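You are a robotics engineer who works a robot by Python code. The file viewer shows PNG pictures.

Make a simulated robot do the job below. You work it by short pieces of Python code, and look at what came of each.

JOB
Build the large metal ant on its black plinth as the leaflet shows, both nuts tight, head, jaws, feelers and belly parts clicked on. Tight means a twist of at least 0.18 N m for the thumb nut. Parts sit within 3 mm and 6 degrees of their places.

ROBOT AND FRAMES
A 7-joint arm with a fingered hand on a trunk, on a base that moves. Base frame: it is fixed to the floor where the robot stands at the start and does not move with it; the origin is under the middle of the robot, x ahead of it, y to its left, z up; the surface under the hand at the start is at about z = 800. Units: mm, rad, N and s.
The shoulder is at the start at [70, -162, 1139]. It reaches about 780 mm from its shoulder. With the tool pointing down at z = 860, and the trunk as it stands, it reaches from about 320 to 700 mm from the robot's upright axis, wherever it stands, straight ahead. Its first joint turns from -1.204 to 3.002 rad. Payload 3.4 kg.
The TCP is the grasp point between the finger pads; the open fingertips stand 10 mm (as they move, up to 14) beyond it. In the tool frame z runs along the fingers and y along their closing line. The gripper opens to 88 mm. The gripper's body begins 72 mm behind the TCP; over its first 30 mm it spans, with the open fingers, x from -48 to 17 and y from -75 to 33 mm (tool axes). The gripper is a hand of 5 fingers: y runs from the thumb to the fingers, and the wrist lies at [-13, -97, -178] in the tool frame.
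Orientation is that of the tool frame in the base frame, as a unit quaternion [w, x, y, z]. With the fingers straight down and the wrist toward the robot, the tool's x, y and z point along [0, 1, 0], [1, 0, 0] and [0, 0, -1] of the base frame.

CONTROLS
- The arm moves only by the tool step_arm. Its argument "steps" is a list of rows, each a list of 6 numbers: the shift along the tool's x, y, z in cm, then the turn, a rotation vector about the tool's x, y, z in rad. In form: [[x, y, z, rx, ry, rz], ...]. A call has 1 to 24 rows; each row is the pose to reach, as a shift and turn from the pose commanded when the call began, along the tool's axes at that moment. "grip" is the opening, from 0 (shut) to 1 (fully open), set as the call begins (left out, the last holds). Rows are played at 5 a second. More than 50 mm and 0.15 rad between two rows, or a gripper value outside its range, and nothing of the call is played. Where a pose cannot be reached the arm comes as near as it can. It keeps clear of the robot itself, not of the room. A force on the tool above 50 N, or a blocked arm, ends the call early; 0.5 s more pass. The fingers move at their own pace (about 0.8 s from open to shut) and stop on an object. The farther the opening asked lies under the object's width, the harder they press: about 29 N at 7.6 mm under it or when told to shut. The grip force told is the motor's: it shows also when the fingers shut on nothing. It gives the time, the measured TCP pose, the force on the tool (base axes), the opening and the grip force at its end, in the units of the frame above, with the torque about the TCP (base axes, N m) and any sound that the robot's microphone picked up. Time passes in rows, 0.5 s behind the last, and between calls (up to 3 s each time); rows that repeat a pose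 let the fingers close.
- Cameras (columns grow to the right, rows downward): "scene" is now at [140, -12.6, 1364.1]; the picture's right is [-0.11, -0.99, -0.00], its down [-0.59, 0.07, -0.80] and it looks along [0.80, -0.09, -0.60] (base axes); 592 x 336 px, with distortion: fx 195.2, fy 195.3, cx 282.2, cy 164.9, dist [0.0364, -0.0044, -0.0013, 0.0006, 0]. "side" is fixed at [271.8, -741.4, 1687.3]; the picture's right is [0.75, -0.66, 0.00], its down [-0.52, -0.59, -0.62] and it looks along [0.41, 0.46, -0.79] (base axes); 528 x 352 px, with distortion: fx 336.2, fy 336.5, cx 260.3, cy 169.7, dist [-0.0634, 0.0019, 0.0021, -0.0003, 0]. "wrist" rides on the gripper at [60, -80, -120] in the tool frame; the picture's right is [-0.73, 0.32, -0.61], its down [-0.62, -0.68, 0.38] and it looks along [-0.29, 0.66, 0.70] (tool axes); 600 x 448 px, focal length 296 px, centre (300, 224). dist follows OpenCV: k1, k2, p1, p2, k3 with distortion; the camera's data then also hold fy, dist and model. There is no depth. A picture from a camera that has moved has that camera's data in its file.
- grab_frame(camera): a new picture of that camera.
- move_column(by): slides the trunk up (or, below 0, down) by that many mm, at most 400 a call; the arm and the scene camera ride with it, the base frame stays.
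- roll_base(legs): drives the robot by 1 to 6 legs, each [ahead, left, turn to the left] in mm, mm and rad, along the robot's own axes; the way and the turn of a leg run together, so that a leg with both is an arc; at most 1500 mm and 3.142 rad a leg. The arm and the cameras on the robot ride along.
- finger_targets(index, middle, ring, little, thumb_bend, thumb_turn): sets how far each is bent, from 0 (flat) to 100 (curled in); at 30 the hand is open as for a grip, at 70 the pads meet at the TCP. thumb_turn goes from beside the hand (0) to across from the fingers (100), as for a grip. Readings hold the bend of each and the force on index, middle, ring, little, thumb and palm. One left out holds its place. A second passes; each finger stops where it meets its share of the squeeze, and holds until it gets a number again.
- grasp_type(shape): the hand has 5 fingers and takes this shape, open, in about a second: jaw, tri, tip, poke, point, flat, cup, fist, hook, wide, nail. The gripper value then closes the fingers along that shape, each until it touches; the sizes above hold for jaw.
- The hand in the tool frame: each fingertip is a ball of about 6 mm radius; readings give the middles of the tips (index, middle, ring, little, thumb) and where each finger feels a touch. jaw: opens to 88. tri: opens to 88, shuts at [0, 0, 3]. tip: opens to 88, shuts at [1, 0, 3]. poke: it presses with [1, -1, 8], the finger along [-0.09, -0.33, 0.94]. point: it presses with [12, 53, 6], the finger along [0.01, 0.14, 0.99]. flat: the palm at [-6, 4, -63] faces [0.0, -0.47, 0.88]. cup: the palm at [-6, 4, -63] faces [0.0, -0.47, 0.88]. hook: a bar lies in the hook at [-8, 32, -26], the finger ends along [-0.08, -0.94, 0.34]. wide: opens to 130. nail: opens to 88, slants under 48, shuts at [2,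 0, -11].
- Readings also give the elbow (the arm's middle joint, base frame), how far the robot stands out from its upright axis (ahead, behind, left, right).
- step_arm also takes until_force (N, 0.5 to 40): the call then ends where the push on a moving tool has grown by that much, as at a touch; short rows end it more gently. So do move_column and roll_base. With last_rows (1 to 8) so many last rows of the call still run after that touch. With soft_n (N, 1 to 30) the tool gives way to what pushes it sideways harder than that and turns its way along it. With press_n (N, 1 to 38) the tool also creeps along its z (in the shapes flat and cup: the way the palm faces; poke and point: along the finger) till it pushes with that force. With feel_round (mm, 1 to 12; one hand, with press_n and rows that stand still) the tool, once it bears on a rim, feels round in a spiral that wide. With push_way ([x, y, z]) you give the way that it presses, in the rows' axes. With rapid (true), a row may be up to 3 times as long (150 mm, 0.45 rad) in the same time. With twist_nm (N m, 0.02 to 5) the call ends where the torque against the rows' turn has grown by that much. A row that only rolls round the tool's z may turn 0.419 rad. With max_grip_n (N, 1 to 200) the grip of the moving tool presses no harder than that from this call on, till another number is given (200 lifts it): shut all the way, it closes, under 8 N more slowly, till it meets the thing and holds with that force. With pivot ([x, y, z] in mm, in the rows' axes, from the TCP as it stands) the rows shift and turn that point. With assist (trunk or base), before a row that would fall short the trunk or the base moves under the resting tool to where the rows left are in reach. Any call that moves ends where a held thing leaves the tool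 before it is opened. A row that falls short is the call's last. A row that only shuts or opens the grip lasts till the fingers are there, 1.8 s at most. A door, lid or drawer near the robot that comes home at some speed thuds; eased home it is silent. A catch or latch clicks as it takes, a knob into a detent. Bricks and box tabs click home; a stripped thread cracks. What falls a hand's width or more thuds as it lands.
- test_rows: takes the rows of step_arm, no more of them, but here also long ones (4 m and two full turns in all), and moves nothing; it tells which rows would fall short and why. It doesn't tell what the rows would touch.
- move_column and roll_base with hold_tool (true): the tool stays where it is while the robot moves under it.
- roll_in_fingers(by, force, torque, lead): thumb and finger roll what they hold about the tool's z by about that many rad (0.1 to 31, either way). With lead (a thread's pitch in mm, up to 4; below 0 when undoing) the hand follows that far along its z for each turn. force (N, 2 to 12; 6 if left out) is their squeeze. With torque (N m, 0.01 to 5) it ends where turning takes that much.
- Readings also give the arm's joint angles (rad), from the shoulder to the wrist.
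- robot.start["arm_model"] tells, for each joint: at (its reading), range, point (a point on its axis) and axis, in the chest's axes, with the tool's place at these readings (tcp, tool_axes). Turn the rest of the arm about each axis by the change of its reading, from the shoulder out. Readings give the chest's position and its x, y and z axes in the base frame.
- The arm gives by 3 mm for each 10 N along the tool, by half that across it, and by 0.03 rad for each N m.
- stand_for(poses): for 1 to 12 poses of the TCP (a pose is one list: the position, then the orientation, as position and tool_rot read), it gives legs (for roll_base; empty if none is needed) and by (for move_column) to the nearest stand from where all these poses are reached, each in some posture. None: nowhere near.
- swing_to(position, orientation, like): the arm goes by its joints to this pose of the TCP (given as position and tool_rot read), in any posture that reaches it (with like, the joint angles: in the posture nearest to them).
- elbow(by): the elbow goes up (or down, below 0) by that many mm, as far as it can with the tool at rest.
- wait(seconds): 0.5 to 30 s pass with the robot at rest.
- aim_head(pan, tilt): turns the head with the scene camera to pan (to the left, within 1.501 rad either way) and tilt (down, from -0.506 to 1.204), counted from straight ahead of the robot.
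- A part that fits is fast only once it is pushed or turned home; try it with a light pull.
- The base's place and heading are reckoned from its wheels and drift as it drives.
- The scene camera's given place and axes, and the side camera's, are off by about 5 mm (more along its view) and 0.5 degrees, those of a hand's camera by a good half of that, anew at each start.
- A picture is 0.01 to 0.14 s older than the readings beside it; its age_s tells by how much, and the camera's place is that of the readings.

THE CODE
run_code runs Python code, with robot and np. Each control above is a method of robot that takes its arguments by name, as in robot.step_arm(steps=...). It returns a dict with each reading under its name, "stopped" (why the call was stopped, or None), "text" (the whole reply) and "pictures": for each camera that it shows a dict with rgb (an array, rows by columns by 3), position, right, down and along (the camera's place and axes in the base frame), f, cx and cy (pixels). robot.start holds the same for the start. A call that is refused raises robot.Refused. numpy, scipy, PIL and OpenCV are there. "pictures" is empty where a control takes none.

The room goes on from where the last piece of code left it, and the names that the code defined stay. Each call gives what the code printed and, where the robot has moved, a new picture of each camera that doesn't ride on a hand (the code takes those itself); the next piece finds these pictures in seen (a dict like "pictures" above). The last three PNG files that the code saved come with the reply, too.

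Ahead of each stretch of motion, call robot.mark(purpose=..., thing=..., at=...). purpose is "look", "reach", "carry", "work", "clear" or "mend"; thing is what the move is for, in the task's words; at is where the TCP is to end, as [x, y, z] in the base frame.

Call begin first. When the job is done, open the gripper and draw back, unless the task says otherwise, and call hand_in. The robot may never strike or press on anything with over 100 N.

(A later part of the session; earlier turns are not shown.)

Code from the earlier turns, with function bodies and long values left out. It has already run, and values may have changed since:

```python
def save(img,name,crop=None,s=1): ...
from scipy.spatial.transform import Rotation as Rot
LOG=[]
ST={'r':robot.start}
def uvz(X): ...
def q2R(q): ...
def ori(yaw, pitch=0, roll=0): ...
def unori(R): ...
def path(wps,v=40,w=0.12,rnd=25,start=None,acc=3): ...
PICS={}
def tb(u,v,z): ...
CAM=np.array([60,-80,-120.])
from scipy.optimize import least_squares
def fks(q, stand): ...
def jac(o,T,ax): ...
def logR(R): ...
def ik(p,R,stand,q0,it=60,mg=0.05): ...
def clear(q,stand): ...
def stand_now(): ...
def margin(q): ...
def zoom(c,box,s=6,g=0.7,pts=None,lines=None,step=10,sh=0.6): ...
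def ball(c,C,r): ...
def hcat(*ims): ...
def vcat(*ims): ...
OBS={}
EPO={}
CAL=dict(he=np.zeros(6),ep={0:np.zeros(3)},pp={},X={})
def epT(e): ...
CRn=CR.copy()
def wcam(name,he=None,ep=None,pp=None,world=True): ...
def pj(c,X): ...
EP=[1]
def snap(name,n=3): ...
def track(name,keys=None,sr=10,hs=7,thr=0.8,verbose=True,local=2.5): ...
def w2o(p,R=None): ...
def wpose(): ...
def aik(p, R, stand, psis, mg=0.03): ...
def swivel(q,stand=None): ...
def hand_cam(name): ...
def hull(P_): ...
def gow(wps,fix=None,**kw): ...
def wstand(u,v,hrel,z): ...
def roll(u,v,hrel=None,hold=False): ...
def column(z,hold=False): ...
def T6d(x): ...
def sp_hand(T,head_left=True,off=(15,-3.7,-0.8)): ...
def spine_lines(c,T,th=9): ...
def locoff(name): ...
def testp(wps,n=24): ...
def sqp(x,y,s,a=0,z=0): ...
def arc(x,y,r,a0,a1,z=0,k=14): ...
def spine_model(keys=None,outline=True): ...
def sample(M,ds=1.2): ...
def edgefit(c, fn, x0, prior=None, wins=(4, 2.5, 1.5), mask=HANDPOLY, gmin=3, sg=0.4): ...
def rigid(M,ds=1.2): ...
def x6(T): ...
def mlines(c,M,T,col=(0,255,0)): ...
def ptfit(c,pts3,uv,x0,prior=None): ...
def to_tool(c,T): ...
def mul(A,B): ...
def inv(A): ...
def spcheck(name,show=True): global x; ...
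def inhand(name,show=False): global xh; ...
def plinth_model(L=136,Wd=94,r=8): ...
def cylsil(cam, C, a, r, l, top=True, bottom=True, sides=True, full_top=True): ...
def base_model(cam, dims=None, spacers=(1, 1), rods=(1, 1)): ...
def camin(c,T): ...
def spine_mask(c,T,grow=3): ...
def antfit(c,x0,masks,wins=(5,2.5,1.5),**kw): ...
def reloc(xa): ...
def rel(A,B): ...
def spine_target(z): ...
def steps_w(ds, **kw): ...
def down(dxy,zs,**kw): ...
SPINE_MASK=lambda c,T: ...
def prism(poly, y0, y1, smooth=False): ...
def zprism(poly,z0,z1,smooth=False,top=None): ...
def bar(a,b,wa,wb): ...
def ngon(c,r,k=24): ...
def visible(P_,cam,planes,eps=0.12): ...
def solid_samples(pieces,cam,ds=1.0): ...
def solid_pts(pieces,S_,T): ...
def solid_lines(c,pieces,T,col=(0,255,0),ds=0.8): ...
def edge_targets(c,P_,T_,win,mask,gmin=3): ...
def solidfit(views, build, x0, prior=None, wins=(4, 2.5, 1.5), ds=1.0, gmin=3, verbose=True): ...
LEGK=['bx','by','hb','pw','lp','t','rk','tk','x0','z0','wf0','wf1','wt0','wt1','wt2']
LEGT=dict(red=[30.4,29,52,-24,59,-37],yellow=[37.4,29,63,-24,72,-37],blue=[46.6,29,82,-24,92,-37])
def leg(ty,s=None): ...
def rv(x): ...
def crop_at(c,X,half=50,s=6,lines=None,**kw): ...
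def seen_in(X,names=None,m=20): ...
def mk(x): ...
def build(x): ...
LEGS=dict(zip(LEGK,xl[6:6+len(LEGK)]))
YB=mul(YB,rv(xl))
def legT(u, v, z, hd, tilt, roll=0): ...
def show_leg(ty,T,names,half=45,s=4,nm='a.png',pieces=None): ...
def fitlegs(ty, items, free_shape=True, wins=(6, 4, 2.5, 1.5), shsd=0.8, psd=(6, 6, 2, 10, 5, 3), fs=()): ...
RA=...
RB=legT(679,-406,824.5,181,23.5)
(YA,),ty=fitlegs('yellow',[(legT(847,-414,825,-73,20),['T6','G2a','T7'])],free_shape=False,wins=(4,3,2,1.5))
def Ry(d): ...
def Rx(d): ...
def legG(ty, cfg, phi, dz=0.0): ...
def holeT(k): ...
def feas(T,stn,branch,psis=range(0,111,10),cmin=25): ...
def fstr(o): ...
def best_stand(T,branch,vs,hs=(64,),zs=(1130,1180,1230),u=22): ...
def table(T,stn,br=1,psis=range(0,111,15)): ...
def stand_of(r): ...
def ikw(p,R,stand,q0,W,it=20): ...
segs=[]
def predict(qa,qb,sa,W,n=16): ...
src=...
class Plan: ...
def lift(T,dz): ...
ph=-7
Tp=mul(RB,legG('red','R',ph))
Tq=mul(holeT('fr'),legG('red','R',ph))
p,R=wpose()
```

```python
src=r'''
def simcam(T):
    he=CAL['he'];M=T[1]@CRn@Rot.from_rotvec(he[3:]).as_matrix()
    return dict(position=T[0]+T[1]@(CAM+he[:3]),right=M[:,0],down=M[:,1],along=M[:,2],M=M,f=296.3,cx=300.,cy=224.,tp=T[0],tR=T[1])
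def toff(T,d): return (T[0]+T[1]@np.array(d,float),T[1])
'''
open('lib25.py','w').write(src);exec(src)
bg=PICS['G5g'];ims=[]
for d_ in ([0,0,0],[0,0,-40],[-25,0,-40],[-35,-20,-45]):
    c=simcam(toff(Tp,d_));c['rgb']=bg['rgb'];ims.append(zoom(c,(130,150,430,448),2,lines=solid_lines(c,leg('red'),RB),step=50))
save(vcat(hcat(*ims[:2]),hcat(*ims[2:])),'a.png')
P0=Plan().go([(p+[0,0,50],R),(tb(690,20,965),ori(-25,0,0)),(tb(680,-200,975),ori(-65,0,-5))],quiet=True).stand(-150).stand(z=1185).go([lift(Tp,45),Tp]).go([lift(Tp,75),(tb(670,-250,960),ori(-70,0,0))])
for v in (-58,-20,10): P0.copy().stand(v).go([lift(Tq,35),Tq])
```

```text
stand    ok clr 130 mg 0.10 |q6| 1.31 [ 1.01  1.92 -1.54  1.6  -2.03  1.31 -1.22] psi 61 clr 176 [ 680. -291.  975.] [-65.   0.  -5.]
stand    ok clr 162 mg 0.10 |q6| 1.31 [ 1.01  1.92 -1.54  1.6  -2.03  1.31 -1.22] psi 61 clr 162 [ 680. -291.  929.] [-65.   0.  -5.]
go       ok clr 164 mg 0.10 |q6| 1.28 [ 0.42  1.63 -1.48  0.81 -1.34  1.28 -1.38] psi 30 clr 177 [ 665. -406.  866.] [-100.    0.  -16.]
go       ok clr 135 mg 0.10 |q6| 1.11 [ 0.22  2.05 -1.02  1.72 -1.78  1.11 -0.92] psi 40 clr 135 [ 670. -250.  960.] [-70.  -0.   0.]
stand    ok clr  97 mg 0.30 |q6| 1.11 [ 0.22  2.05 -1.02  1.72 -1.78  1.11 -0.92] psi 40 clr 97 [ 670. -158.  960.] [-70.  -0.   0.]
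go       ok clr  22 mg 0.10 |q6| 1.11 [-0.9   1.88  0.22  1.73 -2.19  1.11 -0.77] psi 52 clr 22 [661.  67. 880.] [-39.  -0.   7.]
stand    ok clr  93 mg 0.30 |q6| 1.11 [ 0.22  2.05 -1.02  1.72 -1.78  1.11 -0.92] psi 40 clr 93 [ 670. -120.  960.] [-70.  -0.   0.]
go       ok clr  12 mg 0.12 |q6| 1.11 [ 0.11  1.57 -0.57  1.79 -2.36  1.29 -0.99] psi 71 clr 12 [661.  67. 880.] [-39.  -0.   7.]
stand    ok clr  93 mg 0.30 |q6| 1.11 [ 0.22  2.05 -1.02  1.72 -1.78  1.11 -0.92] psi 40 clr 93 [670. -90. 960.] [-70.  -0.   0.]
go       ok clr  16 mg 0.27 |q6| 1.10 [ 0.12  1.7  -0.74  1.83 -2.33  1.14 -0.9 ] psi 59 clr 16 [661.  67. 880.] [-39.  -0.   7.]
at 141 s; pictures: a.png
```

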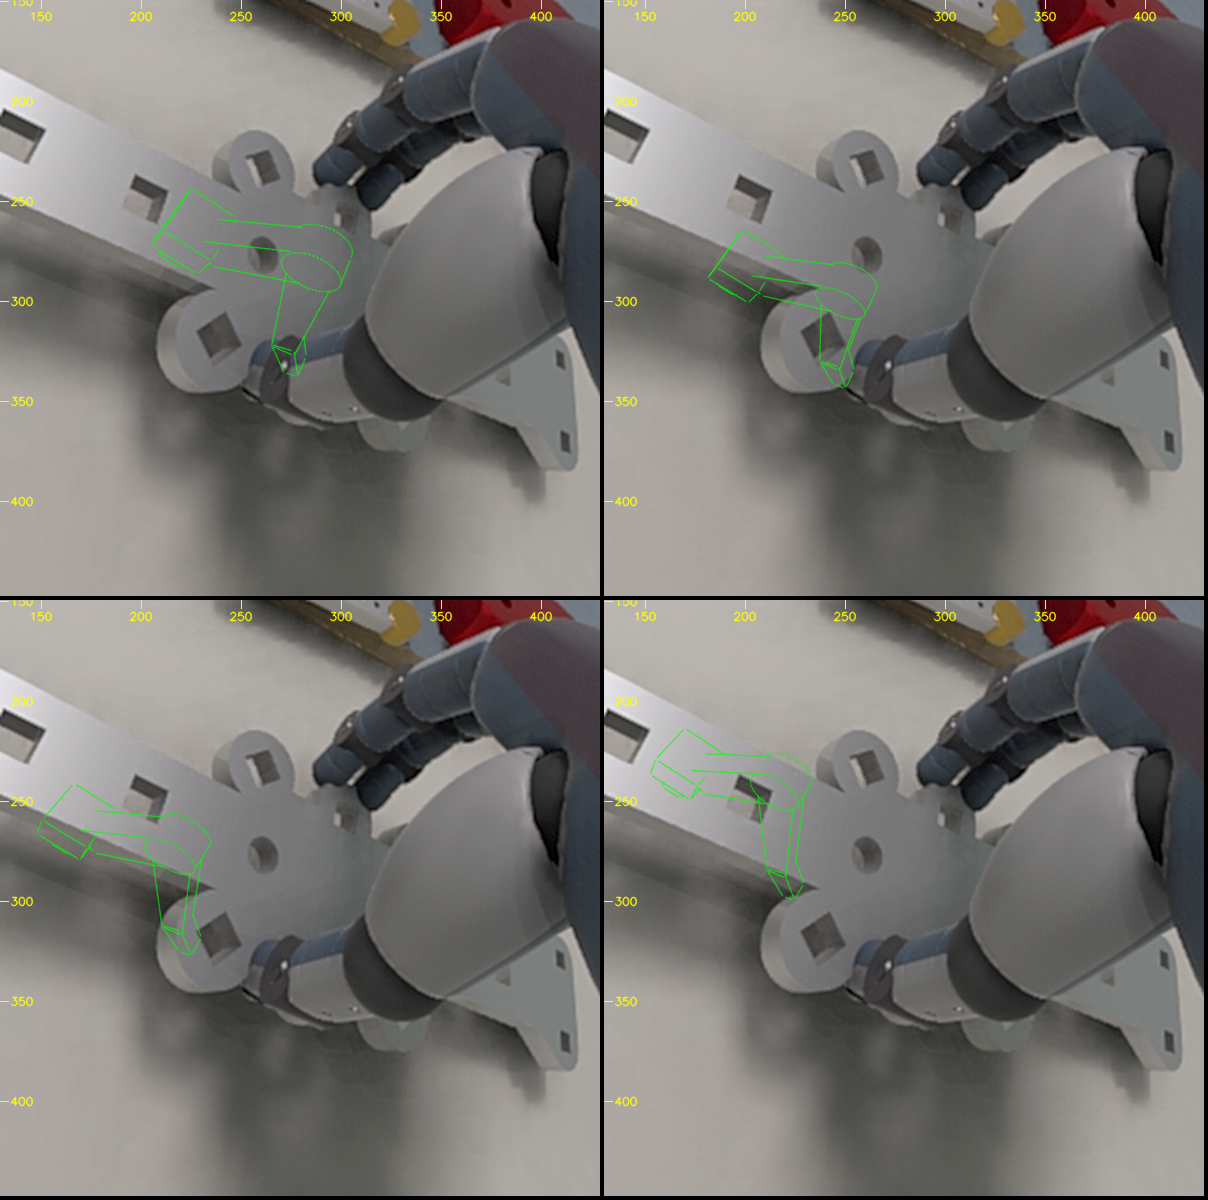

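```python
robot.mark(purpose='clear',thing='spine',at=[float(a) for a in p+[0,0,50]])
r=gow([(p+[0,0,50],R),(tb(690,20,965),ori(-25,0,0)),(tb(680,-200,975),ori(-65,0,-5))],grip=0.62,fix=0)
if not r['stopped']:
    robot.mark(purpose='reach',thing='red-knee leg',at=[float(a) for a in w2o(Tp[0])])
    r=roll(22,-150)
    if not r['stopped']: column(1185)
Plan().go([toff(Tp,[-8,0,-45])]).go([Tp])
testp([toff(Tp,[-8,0,-45]),Tp])
```

```text
t 144.6 F [0.2, -0.1, -0.5] T [0.0, -0.02, 0.0] w 55.4 ff 0.0 [0.1, 0.0, 0.1, 0.1, 0.0, 0.1] q [0.986, 1.927, -1.527, 1.625, -2.028, 1.318, -1.208]
   world [ 634.16 -321.89  974.8 ] [-64.59  -0.15  -5.48] err [ 3.12  0.85 -0.2 ] psi 60 clear 124
t 146.1 F [-0.8, 0.2, 0.0] T [-0.01, -0.01, -0.02] w 55.4 ff 0.1 [0.0, 0.0, 0.0, 0.0, 0.1, 0.0] q [0.986, 1.929, -1.527, 1.627, -2.028, 1.318, -1.208]
stand uv [  22.47 -148.   1232.1 ] hrel 63.81318760862732 elbow [363.3, -427.3, 1277.5]
   world [ 617.21 -410.2   975.8 ] [ 682.63 -288.47  975.8 ] [-64.45  -0.13  -5.37] stand [  24.02 -147.78   64.49 1232.1 ]
t 147.3 F [-0.2, -0.3, 1.2] T [0.01, -0.01, 0.03] w 55.4 ff 0.0 [0.0, 0.1, 0.1, 0.0, 0.1, 0.0] q [0.984, 1.93, -1.525, 1.627, -2.028, 1.318, -1.208]
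   world [ 615.5  -409.72  928.2 ] [-64.45   0.01  -5.29] chest 1185.0
go       ok clr 159 mg 0.10 |q6| 1.31 [ 0.23  1.74 -1.29  0.88 -1.3   1.31 -1.4 ] psi 29 clr 190 [ 670. -406.  912.] [-100.   -0.  -16.]
go       ok clr 175 mg 0.10 |q6| 1.25 [ 0.21  1.64 -1.33  0.82 -1.29  1.25 -1.38] psi 27 clr 175 [ 665. -406.  866.] [-100.    0.  -16.]
every row is in reach
at 147 s; pictures: scene, side
```

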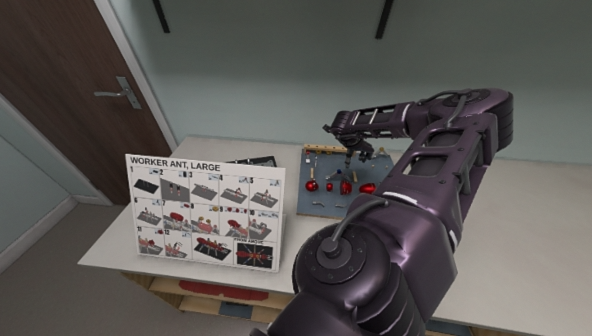

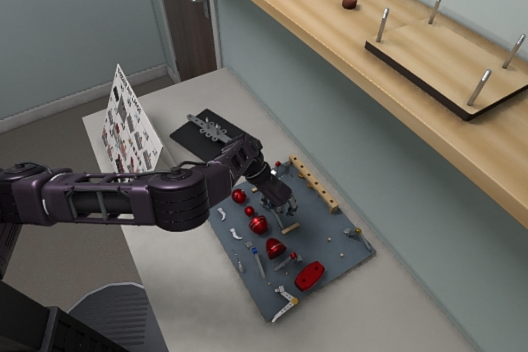

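```python
c=snap('R1');track('R1',sr=12)
r=gow([toff(Tp,[-8,0,-45])])
c=snap('R2');track('R2',sr=12)
ims=[zoom(wcam(n),(0,0,600,448),2,lines=solid_lines(wcam(n),leg('red'),RB)+solid_lines(wcam(n),leg('yellow'),YB)+solid_lines(wcam(n),leg('yellow'),YA),step=50) for n in ('R1','R2')]
save(ims[0],'a.png');save(ims[1],'b.png')
```

```text
track R1 7 of 8 ep [4.05 5.74] 0.65 rms 0.84 ['rack_h4', 'bA2', 'st2a', 'st2b', 'st2c', 'rack_h5', 'rack_h6']
t 149.3 F [0.5, 0.2, 0.5] T [-0.01, 0.0, 0.0] w 55.4 ff 0.0 [0.0, 0.0, 0.0, 0.1, 0.0, 0.0] q [0.422, 1.752, -1.401, 0.918, -1.382, 1.354, -1.377]
   world [ 585.35 -523.48  911.4 ] [-99.9   -0.18 -16.77] err [ 1.9   0.07 -0.39] psi 34 clear 196
track R2 only {'st2c': (array([ 76.72, 413.47]), 0.9836941361427307)}
at 149 s; pictures: scene, side, a.png, b.png
```

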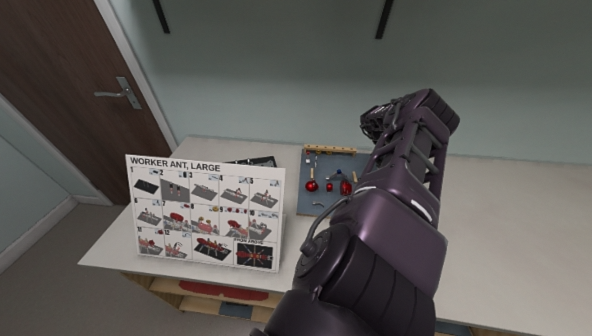

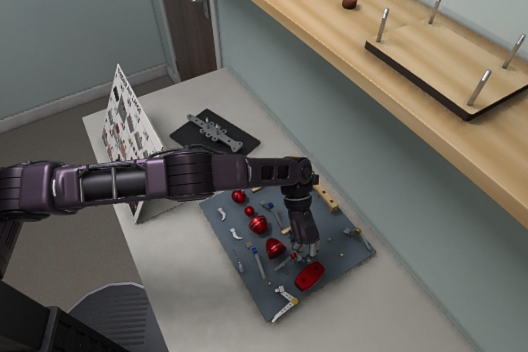

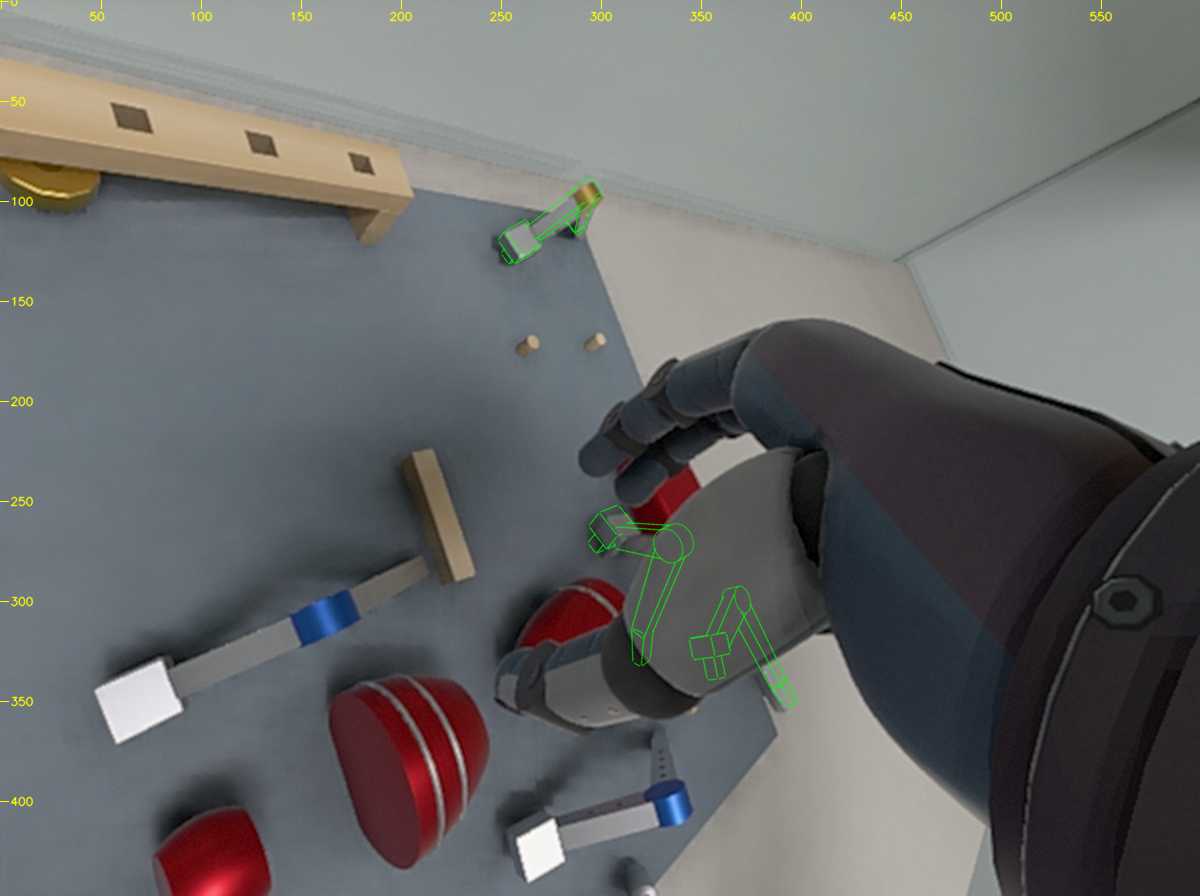

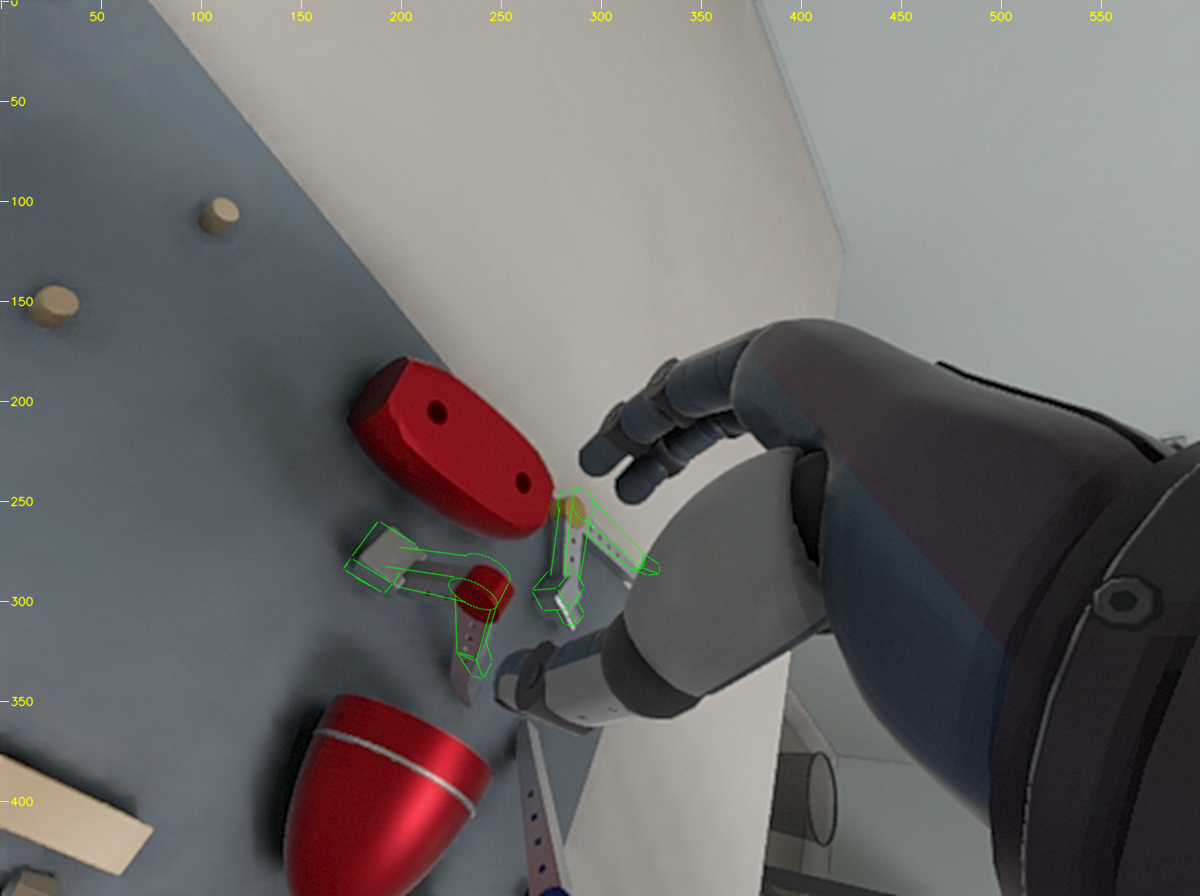

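```python
print(CAL['ep'][EP[0]],np.degrees(CAL['ep'][EP[0]][2]))
src=r'''
def setep(name):
    ks=[k for k in OBS[name] if k in CAL['X']];Xs=np.array([CAL['X'][k] for k in ks]);uv=np.array([OBS[name][k] for k in ks]);e0=CAL['ep'][EPO[name]]
    f=lambda e:np.r_[(pj(wcam(name,ep=e),Xs)-uv).ravel(),(e-e0)/[10,10,.01]]
    CAL['ep'][EPO[name]]=least_squares(f,e0,loss='cauchy',f_scale=1.0,x_scale=[1,1,.002]).x;print('ep',CAL['ep'][EPO[name]][:2],np.degrees(CAL['ep'][EPO[name]][2]).round(2))
def handmask(c,grow=2.5):
    # outline of the hand for the fingers as they stand
    h=simcam((np.zeros(3),np.eye(3)));t=np.array(c['r']['fingertips']);P=lambda X,r:pj(h,ball(h,np.array(X,float),r+grow*.5))
    body=np.array([[362,190],[372,163],[400,155],[470,175],[600,208],[600,448],[492,448],[492,410],[408,320],[398,226],[370,222]],np.float32)
    m=[body]
    m.append(hull(np.vstack([P(t[0],6.5),[[338,176],[372,168],[372,205]]])));m.append(hull(np.vstack([P(t[1],6.5),[[350,205],[375,215]]])))
    k=pj(h,t[4]);w=np.clip((k-[262,338])@np.array([.42,-.9])/50,-.6,1.2)
    m.append(hull(np.vstack([P(t[4],6.8),pj(h,ball(h,t[4]+[0,-7*(1+w),-16],9)),pj(h,ball(h,t[4]*[1,.35,0]+[0,-26,-40],12))])))
    m.append(hull(np.array([[308,310],[318,275],[345,243],[398,220],[410,315],[350,352],[325,345]])+np.array([0,-1])*max(w,0)*6))
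    return m
def fit1(name,pieces,T0,sg=(5,5,1,8,3,2),wins=(8,5,3,1.5),mask=None,hand=False,show='a.png',half=70,zc=None,gmin=2,prior=None):
    c=hand_cam(name) if hand else wcam(name);m=handmask(c) if mask is None else mask;x0=x6(T0)
    x=solidfit([(c,m)],lambda x:[(pieces,T6d(x))],x0,lambda x:np.r_[(x-x0)/np.array(sg),[] if prior is None else prior(x)],wins=wins,gmin=gmin);T=T6d(x)
    if show:
        X=np.vstack([p['V'] for p in pieces])@T[1].T+T[0];uv=pj(c,X);m0=(uv.min(0)+uv.max(0))/2;half=max(np.ptp(uv,axis=0).max()/2+12,40);b=(m0[0]-half,m0[1]-half,m0[0]+half,m0[1]+half);s=300/half
        save(hcat(zoom(c,b,s,step=20),zoom(c,b,s,step=20,lines=solid_lines(c,pieces,T)+[(np.vstack([k,k[:1]]),(255,120,0)) for k in m])),show)
    return T
'''
open('lib26.py','w').write(src);exec(src)
setep('R1')
RB2=fit1('R2',leg('red'),(RB[0]+tb(-2,2,0),RB[1]));print(uvz(RB2[0]),uvz(RB2[0]+RB2[1]@[28.8,0,30]))
```

```text
[2.11 7.73 0.01] 0.6818119962877448
ep [3.95 5.85] 0.65
solidfit n [391] median 0.36 
  x [ 590.13 -526.53  824.13  163.28  -22.05   -0.03] 
  sd [0.33 0.19 0.46 0.32 0.21 0.26]
[ 677.63 -407.81  824.13] [ 662.28 -406.21  862.75]
at 149 s; pictures: a.png
```

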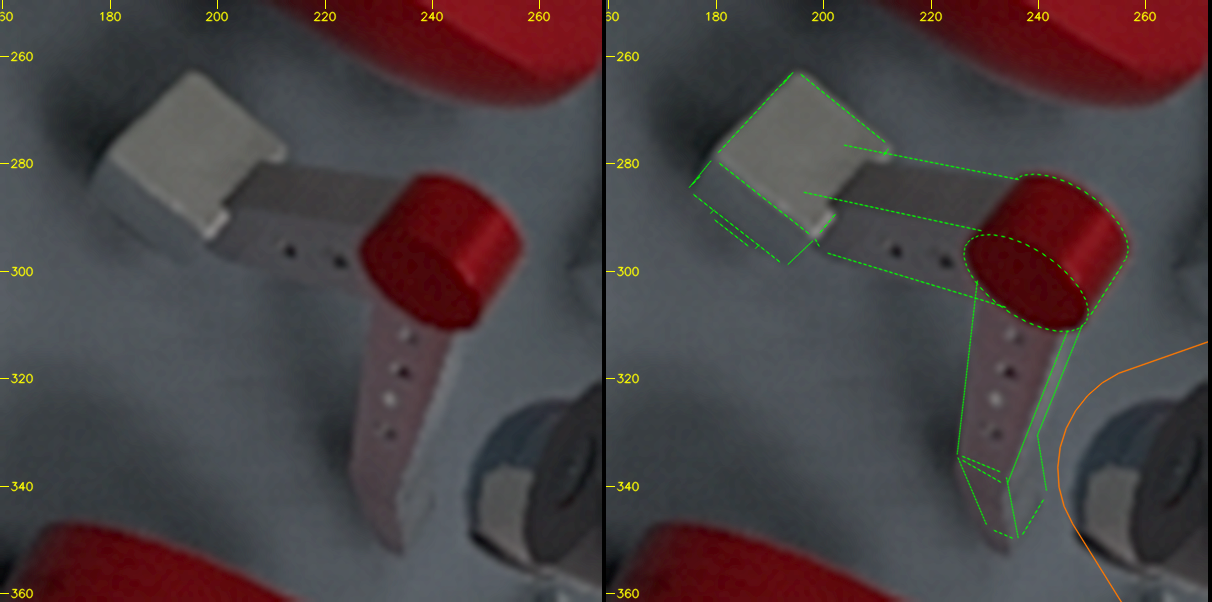

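```python
src=r'''
def shapefit(ty,items,fs=LEGK,wins=(3,2,1.5,1.2),sds=None):
    # items: (T0,[(name,shift sd)],pose sd)
    views=[(wcam(n),handmask(wcam(n))) for T,ns,_ in items for n,s_ in ns];own=[i for i,(T,ns,_) in enumerate(items) for n in ns];ni=len(items);nv=len(views);nf=len(fs)
    def build(x):
        s=dict(LEGS);s.update(dict(zip(fs,x[6*ni+6:6*ni+6+nf])));P_=leg(x[6*ni:6*ni+6],s);sh=x[6*ni+6+nf:].reshape(-1,3)
        Ts=[T6d(x[6*i:6*i+6]) for i in range(ni)];return [(P_,(Ts[o][0]+d_,Ts[o][1])) for o,d_ in zip(own,sh)]
    x0=np.r_[np.ravel([x6(T) for T,ns,_ in items]),LEGT[ty],[LEGS[k] for k in fs],np.zeros(3*nv)]
    sg=np.r_[np.ravel([a[2] for a in items]),[2,1.5,3,3,3,1.5],[dict(pw=.1,lp=.3,hb=.7,x0=.3).get(k,1.5) for k in fs],np.repeat([s_ for T,ns,_ in items for n,s_ in ns],3)]
    x=solidfit(views,build,x0,lambda x:(x-x0)/sg,wins=wins,gmin=2,verbose=False)
    Ts=[T6d(x[6*i:6*i+6]) for i in range(ni)];s=dict(LEGS);s.update(dict(zip(fs,x[6*ni+6:6*ni+6+nf])))
    for T in Ts: e=x6(T);print(uvz(T[0]).round(1),'hd %.1f tilt %.1f roll %.1f'%(e[3]+10.7,-e[4],e[5]),'knee',uvz(T[0]+T[1]@[x[6*ni],0,x[6*ni+1]]).round(1))
    print(x[6*ni:6*ni+6].round(1),{k:round(float(v),1) for k,v in s.items()},'\nshifts',x[6*ni+6+nf:].reshape(-1,3).round(1).tolist())
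    return Ts,list(x[6*ni:6*ni+6]),s,views,build(x)
def showviews(views,B,idx,nm='a.png',size=400):
    ims=[]
    for i in idx:
        c=views[i][0];P_,T=B[i];X=np.vstack([p['V'] for p in P_])@T[1].T+T[0];uv=np.clip(pj(c,X),0,[600,448]);m0=(uv.min(0)+uv.max(0))/2;half=max(np.ptp(uv,axis=0).max()/2+8,25);b=(m0[0]-half,m0[1]-half,m0[0]+half,m0[1]+half);s=size/2/half
        ims.append(vcat(zoom(c,b,s,step=20),zoom(c,b,s,step=20,lines=solid_lines(c,P_,T))))
    save(hcat(*ims),nm)
'''
open('lib27.py','w').write(src);exec(src)
psd=[4,4,1,5,3,1]
Ts,ty,s_,vw,B_=shapefit('red',[(RB2,[('R2',.2),('G2a',1.5),('G5h',3),('G5b',3)],psd),(RA,[('T2',.5),('T7',.7),('G5i',1),('T8',1),('T1',.5)],psd)])
showviews(vw,B_,[0,1,6],size=420);showviews(vw,B_,[2,4,5],'b.png',size=400)
```

```text
[ 677.4 -407.5  825.1] hd 171.6 tilt 24.1 roll -0.0 knee [ 663.4 -405.4  864.3]
[ 779.1 -127.2  825.6] hd 8.6 tilt 24.3 roll 0.1 knee [ 792.9 -125.2  864.8]
[ 28.9  30.   47.3 -23.2  58.  -37.3] {'bx': 7.9, 'by': 7.7, 'hb': 11.4, 'pw': 3.7, 'lp': 11.7, 't': 4.0, 'rk': 8.2, 'tk': 4.6, 'x0': 5.9, 'z0': 3.8, 'wf0': 10.4, 'wf1': 14.0, 'wt0': 11.7, 'wt1': 7.6, 'wt2': 4.7} 
shifts [[-0.0, -0.0, 0.0], [-1.0, 0.4, 2.0], [2.3, 0.4, -3.9], [2.0, -0.1, 0.8], [0.1, -0.1, 0.2], [0.1, 0.3, -0.1], [0.4, 0.6, 0.3], [-0.1, -0.2, 0.4], [-0.3, -0.2, -0.2]]
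at 149 s; pictures: a.png, b.png
```

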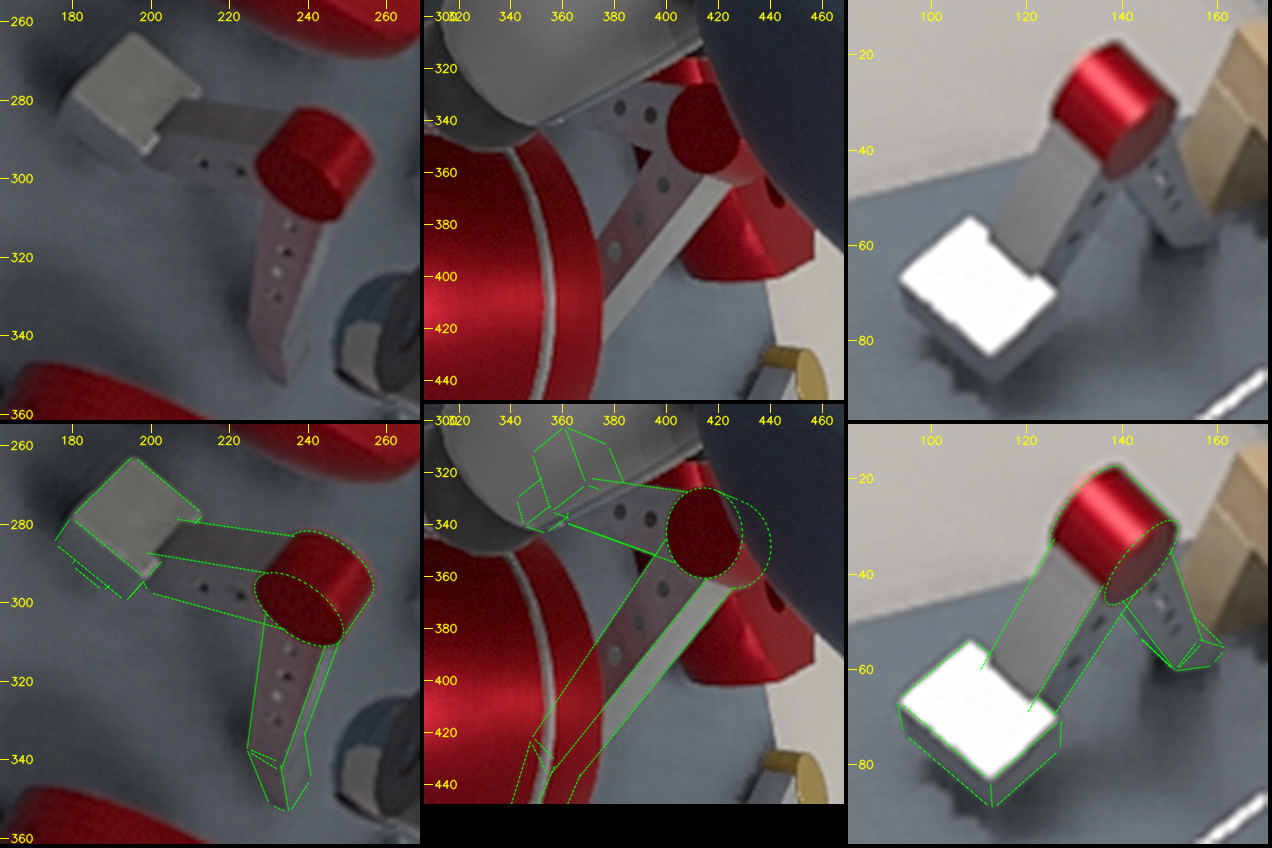

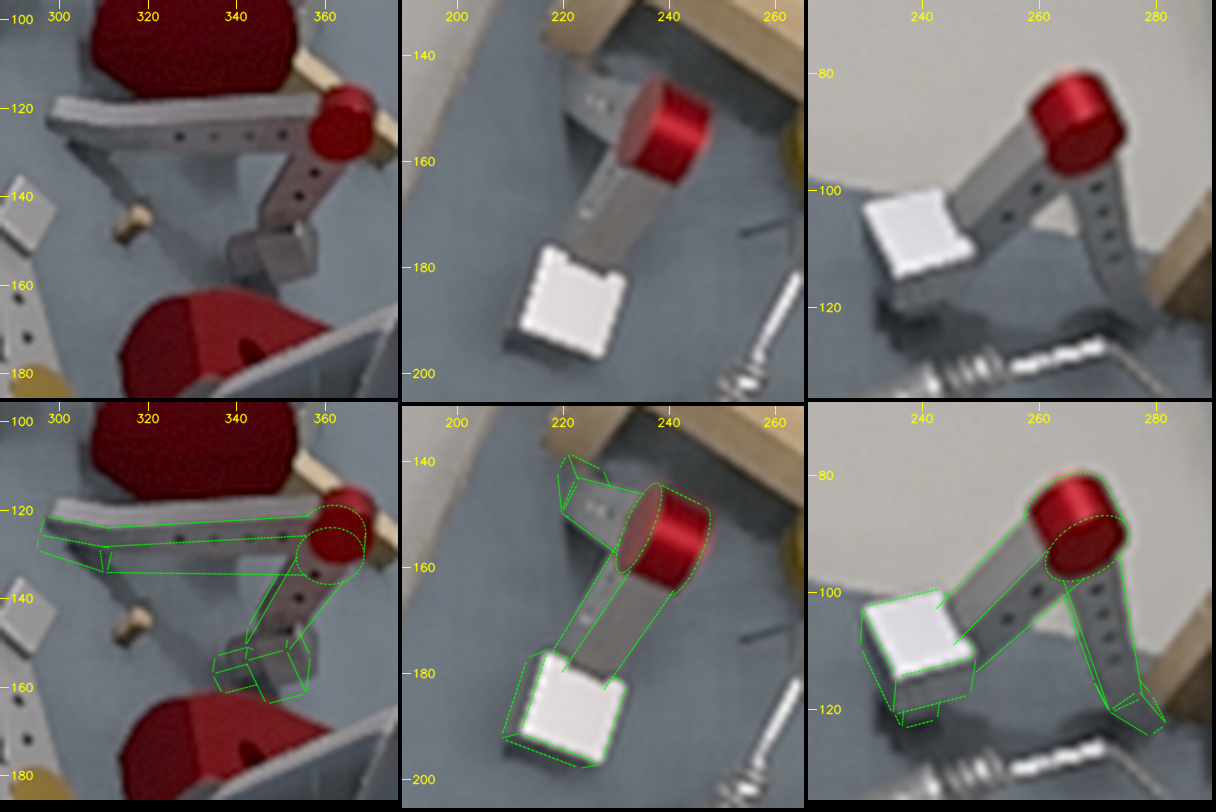

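```python
LEGSH={'red':s_,'yellow':dict(LEGS),'blue':dict(LEGS)};LEGT['red']=ty;RB,RA=Ts
def lg(t): return leg(t,LEGSH[t])
Tp=toff(mul(RB,legG('red','R',-8,2.5)),[0.5,0,0]);print(unori(Tp[1]))
P=Plan().go([toff(Tp,[0,0,-18]),Tp])
if P.o[:,0].all():
    r=gow([toff(Tp,[0,0,-18]),(*Tp,12)],v=20,grip=0.36,fix=0.7)
    c=snap('R3');T_=fit1('R3',lg('red'),RB,sg=(2,2,1,2,1,1),wins=(5,3,1.5))
    print('tips in leg frame rel knee',[(T_[1].T@(c['tp']+c['tR']@np.array(t)-T_[0])-[28.9,0,30]).round(1).tolist() for i,t in enumerate(ST['r']['fingertips']) if i in (0,1,4)])
```

```text
[-109.16   -0.04  -16.09]
go       ok clr 161 mg 0.03 |q6| 1.31 [-0.9   1.56 -0.15  0.67 -1.27  1.38 -1.35] psi 31 clr 165 [ 664. -405.  865.] [-109.   -0.  -16.]
t 150.7 F [0.2, 0.4, 0.4] T [0.0, -0.02, -0.01] w 29.3 ff 0.1 [0.0, 0.0, 0.0, 0.0, 0.0, 0.1] q [0.389, 1.599, -1.459, 0.724, -1.258, 1.358, -1.319]
   world [ 578.39 -523.13  864.6 ] [-109.     -0.05  -15.87] err [ 1.23 -1.4  -0.07] psi 30 clear 170
solidfit n [221] median 0.20 
  x [ 589.83 -526.2   826.8   160.87  -24.43    0.47] 
  sd [0.31 0.18 0.42 0.47 0.46 0.45]
tips in leg frame rel knee [[-9.7, 23.4, -4.1], [3.8, 22.8, -5.4], [-2.6, -20.3, -3.2]]
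at 151 s; pictures: scene, side, a.png
```

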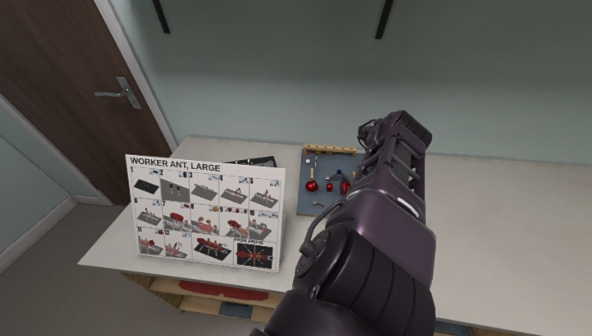

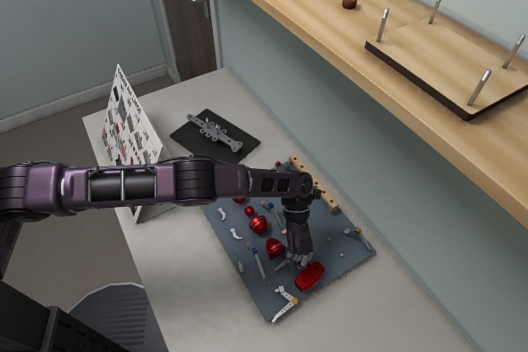

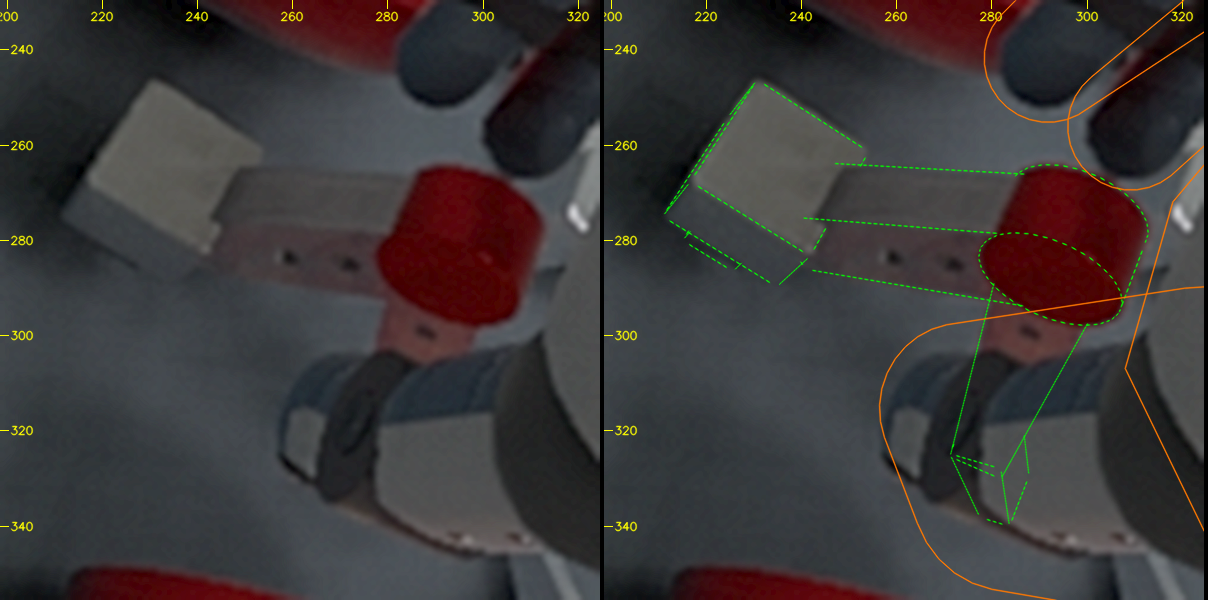

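```python
d_=T_[1]@np.array([1.5,-0.8,0.5])
r=steps_w([d_]*5,grip=0.0,max_grip_n=6);print(r['fingertips'])
c=snap('R4');Gh=inv(legG('red','R',-8,3.5))
Gh=fit1('R4',lg('red'),to_tool(c,T_),sg=(2,1,2,3,3,3),wins=(5,3,1.5),hand=True)
def tipsrel(G,ty): return [(G[1].T@(np.array(t)-G[0])-[LEGT[ty][0],0,LEGT[ty][1]]).round(1).tolist() for i,t in enumerate(ST['r']['fingertips']) if i in (0,1,4)]
print(tipsrel(Gh,'red'))
```

```text
t 153.0 F [-1.1, -1.1, -0.3] T [-0.03, -0.01, 0.0] w 3.1 ff 4.2 [2.6, 1.9, 0.0, 0.0, 4.6, 0.0] q [0.387, 1.616, -1.459, 0.757, -1.26, 1.354, -1.304]
   > mean force: [-0.13, -0.01, 0.13]
   > touch: [[7.0, 5.3, 2.9], [-8.5, 5.1, 4.0], -, -, [-0.5, -3.8, 3.1]]
   moved [-0.82  1.89  1.2 ] world [ 577.57 -521.24  865.8 ] [-109.     -0.05  -15.87] clear 173
[[7.8, 8.8, 3.6], [-7.2, 8.9, 3.8], [-21.2, -4.8, -53.8], [-30.2, -6.0, -57.7], [1.0, -9.4, 3.3]]
solidfit n [202] median 0.21 
  x [  23.61    0.61   33.12 -176.73    7.57 -179.63] 
  sd [0.2  0.4  0.75 0.39 0.32 0.32]
[[-9.8, 9.3, -2.9], [5.0, 10.2, -5.0], [-2.0, -8.5, -3.5]]
at 153 s; pictures: scene, side, a.png
```

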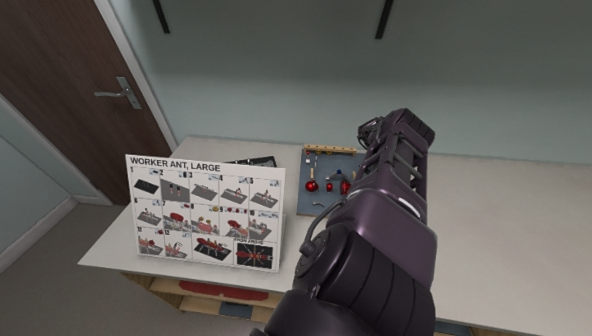

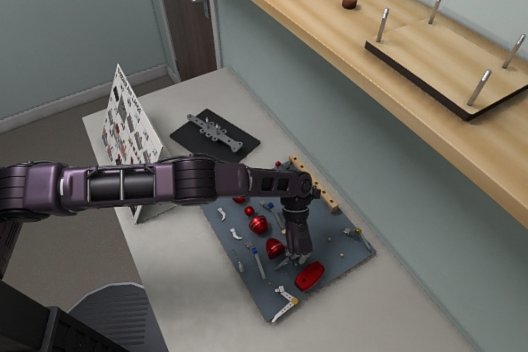

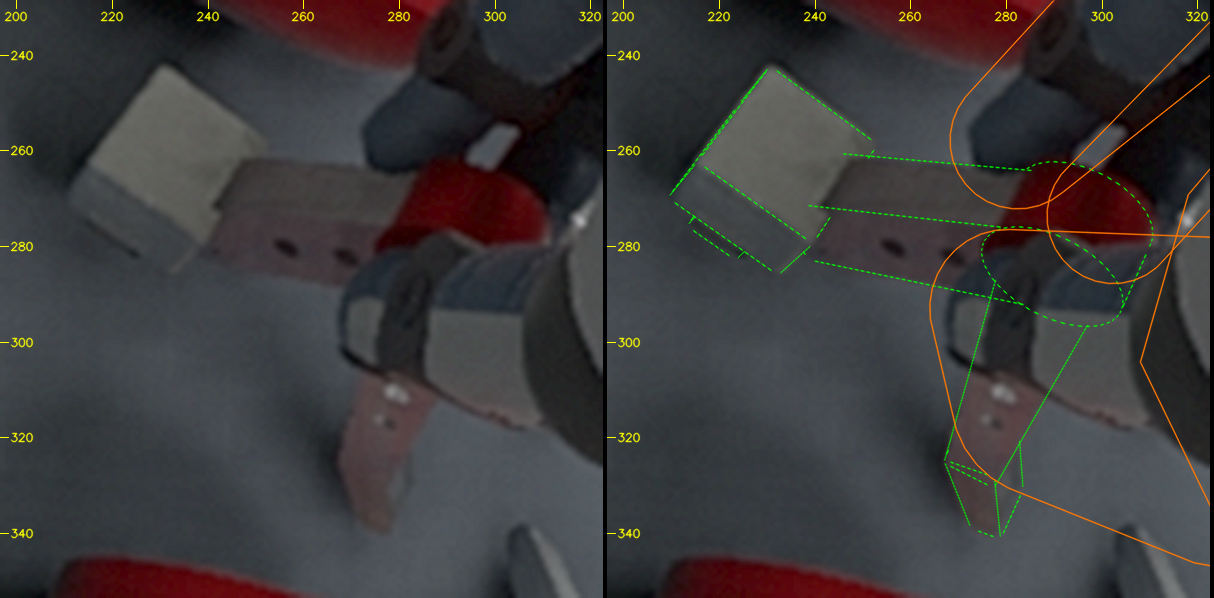

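```python
Tq=mul(holeT('fr'),inv(Gh));print(uvz(Tq[0]),unori(Tq[1]))
p,R=wpose()
w1=[(p+[0,0,30],R),(p+tb(-5,15,75),ori(-100,0,-10)),(tb(670,-250,965),ori(-65,0,0))]
P0=Plan().go(w1)
for v in (-58,-20,10,50):
    print(v);P=P0.copy().stand(v).go([lift(Tq,30)]).go([Tq])
    P.copy().elbow(30)
```

```text
[662.46  68.22 877.21] [-35.41   0.06   7.58]
go       ok clr 134 mg 0.10 |q6| 0.53 [-0.4   2.33 -0.98  1.78 -1.52  0.53 -0.88] psi 3 clr 134 [ 670. -250.  965.] [-65.  -0.  -0.]
-58
stand    ok clr  90 mg 0.24 |q6| 0.53 [-0.4   2.33 -0.98  1.78 -1.52  0.53 -0.88] psi 3 clr 90 [ 666. -159.  965.] [-65.  -0.  -0.]
go       ok clr  27 mg 0.21 |q6| 0.52 [-0.8   2.35 -0.33  1.78 -2.06  0.61 -0.45] psi 14 clr 27 [662.  68. 907.] [-35.   0.   8.]
go       ok clr  19 mg 0.22 |q6| 0.62 [-0.91  2.31 -0.25  1.74 -2.13  0.63 -0.39] psi 15 clr 19 [662.  68. 877.] [-35.   0.   8.]
elb-18   ok clr  19 mg 0.24 |q6| 0.65 [-0.86  2.13 -0.1   1.74 -2.15  0.82 -0.57] psi 30 clr 20 [662.  68. 877.] [-35.   0.   8.]
-20
stand    ok clr  87 mg 0.24 |q6| 0.53 [-0.4   2.33 -0.98  1.78 -1.52  0.53 -0.88] psi 3 clr 87 [ 666. -121.  965.] [-65.  -0.  -0.]
go       ok clr  27 mg 0.22 |q6| 0.50 [-0.69  2.27 -0.43  1.84 -2.19  0.63 -0.43] psi 17 clr 27 [662.  68. 907.] [-35.   0.   8.]
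go       ok clr  20 mg 0.30 |q6| 0.63 [-0.8   2.2  -0.34  1.8  -2.26  0.67 -0.39] psi 18 clr 20 [662.  68. 877.] [-35.   0.   8.]
elb-16   ok clr  20 mg 0.36 |q6| 0.68 [-0.71  2.06 -0.27  1.8  -2.25  0.8  -0.55] psi 30 clr 20 [662.  68. 877.] [-35.   0.   8.]
10
stand    ok clr  87 mg 0.24 |q6| 0.53 [-0.4   2.33 -0.98  1.78 -1.52  0.53 -0.88] psi 3 clr 87 [666. -91. 965.] [-65.  -0.  -0.]
go       ok clr  27 mg 0.22 |q6| 0.49 [-0.58  2.21 -0.54  1.87 -2.28  0.63 -0.43] psi 18 clr 27 [662.  68. 907.] [-35.   0.   8.]
go       ok clr  20 mg 0.36 |q6| 0.64 [-0.68  2.13 -0.45  1.83 -2.34  0.68 -0.41] psi 20 clr 20 [662.  68. 877.] [-35.   0.   8.]
elb-13   ok clr  20 mg 0.45 |q6| 0.69 [-0.57  2.01 -0.43  1.83 -2.32  0.78 -0.55] psi 30 clr 20 [662.  68. 877.] [-35.   0.   8.]
50
stand    ok clr  88 mg 0.24 |q6| 0.53 [-0.4   2.33 -0.98  1.78 -1.52  0.53 -0.88] psi 3 clr 88 [666. -51. 965.] [-65.  -0.  -0.]
go       ok clr  27 mg 0.23 |q6| 0.47 [-0.43  2.15 -0.71  1.9  -2.39  0.61 -0.43] psi 18 clr 27 [662.  68. 907.] [-35.   0.   8.]
go       ok clr  19 mg 0.42 |q6| 0.62 [-0.49  2.05 -0.64  1.86 -2.44  0.67 -0.42] psi 22 clr 19 [662.  68. 877.] [-35.   0.   8.]
elb-12   ok clr  19 mg 0.43 |q6| 0.68 [-0.33  1.97 -0.68  1.86 -2.41  0.75 -0.57] psi 30 clr 19 [662.  68. 877.] [-35.   0.   8.]
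at 153 s; pictures: none, as the robot has not moved
```

```python
robot.mark(purpose='carry',thing='red-knee leg',at=[float(a) for a in w2o(Tq[0])])
r=gow([(p+[0,0,30],R,15),(p+tb(-5,15,75),ori(-100,0,-10)),(tb(670,-250,965),ori(-65,0,0))],fix=0)
src=r'''
MCL=[np.array([[265,284],[274,276],[290,273],[312,276],[312,322],[298,318],[272,309],[265,301]],np.float32),np.array([[269,257],[275,247],[283,240],[300,225],[320,225],[320,275],[300,266],[280,267],[272,263]],np.float32)]
def inleg(name,ty,G0,show='a.png',sg=(2,1,2,3,3,3),wins=(4,2.5,1.5)):
    c=snap(name);G=fit1(name,lg(ty),G0,sg=sg,wins=wins,hand=True,mask=MCL+[handmask(c)[0],handmask(c)[4]],show=show);print(tipsrel(G,ty));return G
'''
open('lib28.py','w').write(src);exec(src)
Gh=inleg('R5','red',Gh)
Tq=mul(holeT('fr'),inv(Gh));print(uvz(Tq[0]),unori(Tq[1]))
for v in (-58,-20,10):
    print(v);P=Plan().stand(v).go([lift(Tq,30)]).go([Tq])
```

```text
t 155.8 F [0.0, -0.3, -1.3] T [-0.02, 0.03, 0.01] w 3.7 ff 6.2 [3.4, 2.7, 0.0, 0.1, 5.9, 0.1] q [0.19, 2.115, -1.042, 1.805, -1.81, 1.019, -0.92]
   > touch: [[7.0, 5.3, 2.5], [-6.8, 4.9, 2.0], -, -, [-0.4, -4.8, 2.7]]
   world [ 613.63 -368.12  964.1 ] [-64.75  -0.14  -0.09] err [ 1.72  1.91 -0.9 ] psi 36 clear 128
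solidfit n [242] median 0.18 
  x [  23.64    0.03   31.92 -177.92    7.42 -179.04] 
  sd [0.17 0.3  0.57 0.34 0.26 0.32]
[[-9.9, 9.8, -4.1], [5.6, 10.0, -6.0], [-2.4, -8.2, -4.5]]
[662.9   68.23 876.08] [-36.58  -0.69   7.45]
-58
stand    ok clr  84 mg 0.39 |q6| 1.02 [ 0.19  2.12 -1.04  1.8  -1.81  1.02 -0.92] psi 36 clr 84 [ 661. -156.  965.] [-65.   0.  -0.]
go       ok clr  29 mg 0.10 |q6| 1.02 [-0.71  1.8   0.17  1.77 -2.2   1.18 -0.91] psi 60 clr 29 [663.  68. 906.] [-37.  -1.   7.]
go       ok clr  21 mg 0.24 |q6| 1.08 [-0.9   1.85  0.22  1.73 -2.21  1.08 -0.81] psi 53 clr 21 [663.  68. 876.] [-37.  -1.   7.]
-20
stand    ok clr  82 mg 0.39 |q6| 1.02 [ 0.19  2.12 -1.04  1.8  -1.81  1.02 -0.92] psi 36 clr 82 [ 661. -118.  965.] [-65.   0.  -0.]
go       ok clr  27 mg 0.19 |q6| 1.02 [ 0.07  1.67 -0.54  1.83 -2.28  1.23 -1.  ] psi 67 clr 27 [663.  68. 906.] [-37.  -1.   7.]
go       ok clr  11 mg 0.19 |q6| 1.23 [ 0.05  1.59 -0.54  1.79 -2.36  1.23 -1.  ] psi 69 clr 11 [663.  68. 876.] [-37.  -1.   7.]
10
stand    ok clr  82 mg 0.39 |q6| 1.02 [ 0.19  2.12 -1.04  1.8  -1.81  1.02 -0.92] psi 36 clr 82 [661. -88. 965.] [-65.   0.  -0.]
go       ok clr  28 mg 0.34 |q6| 1.02 [ 0.1   1.8  -0.72  1.86 -2.26  1.07 -0.93] psi 56 clr 28 [663.  68. 906.] [-37.  -1.   7.]
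go       ok clr  15 mg 0.34 |q6| 1.07 [ 0.08  1.71 -0.72  1.82 -2.33  1.08 -0.9 ] psi 57 clr 15 [663.  68. 876.] [-37.  -1.   7.]
at 156 s; pictures: scene, side, a.png
```

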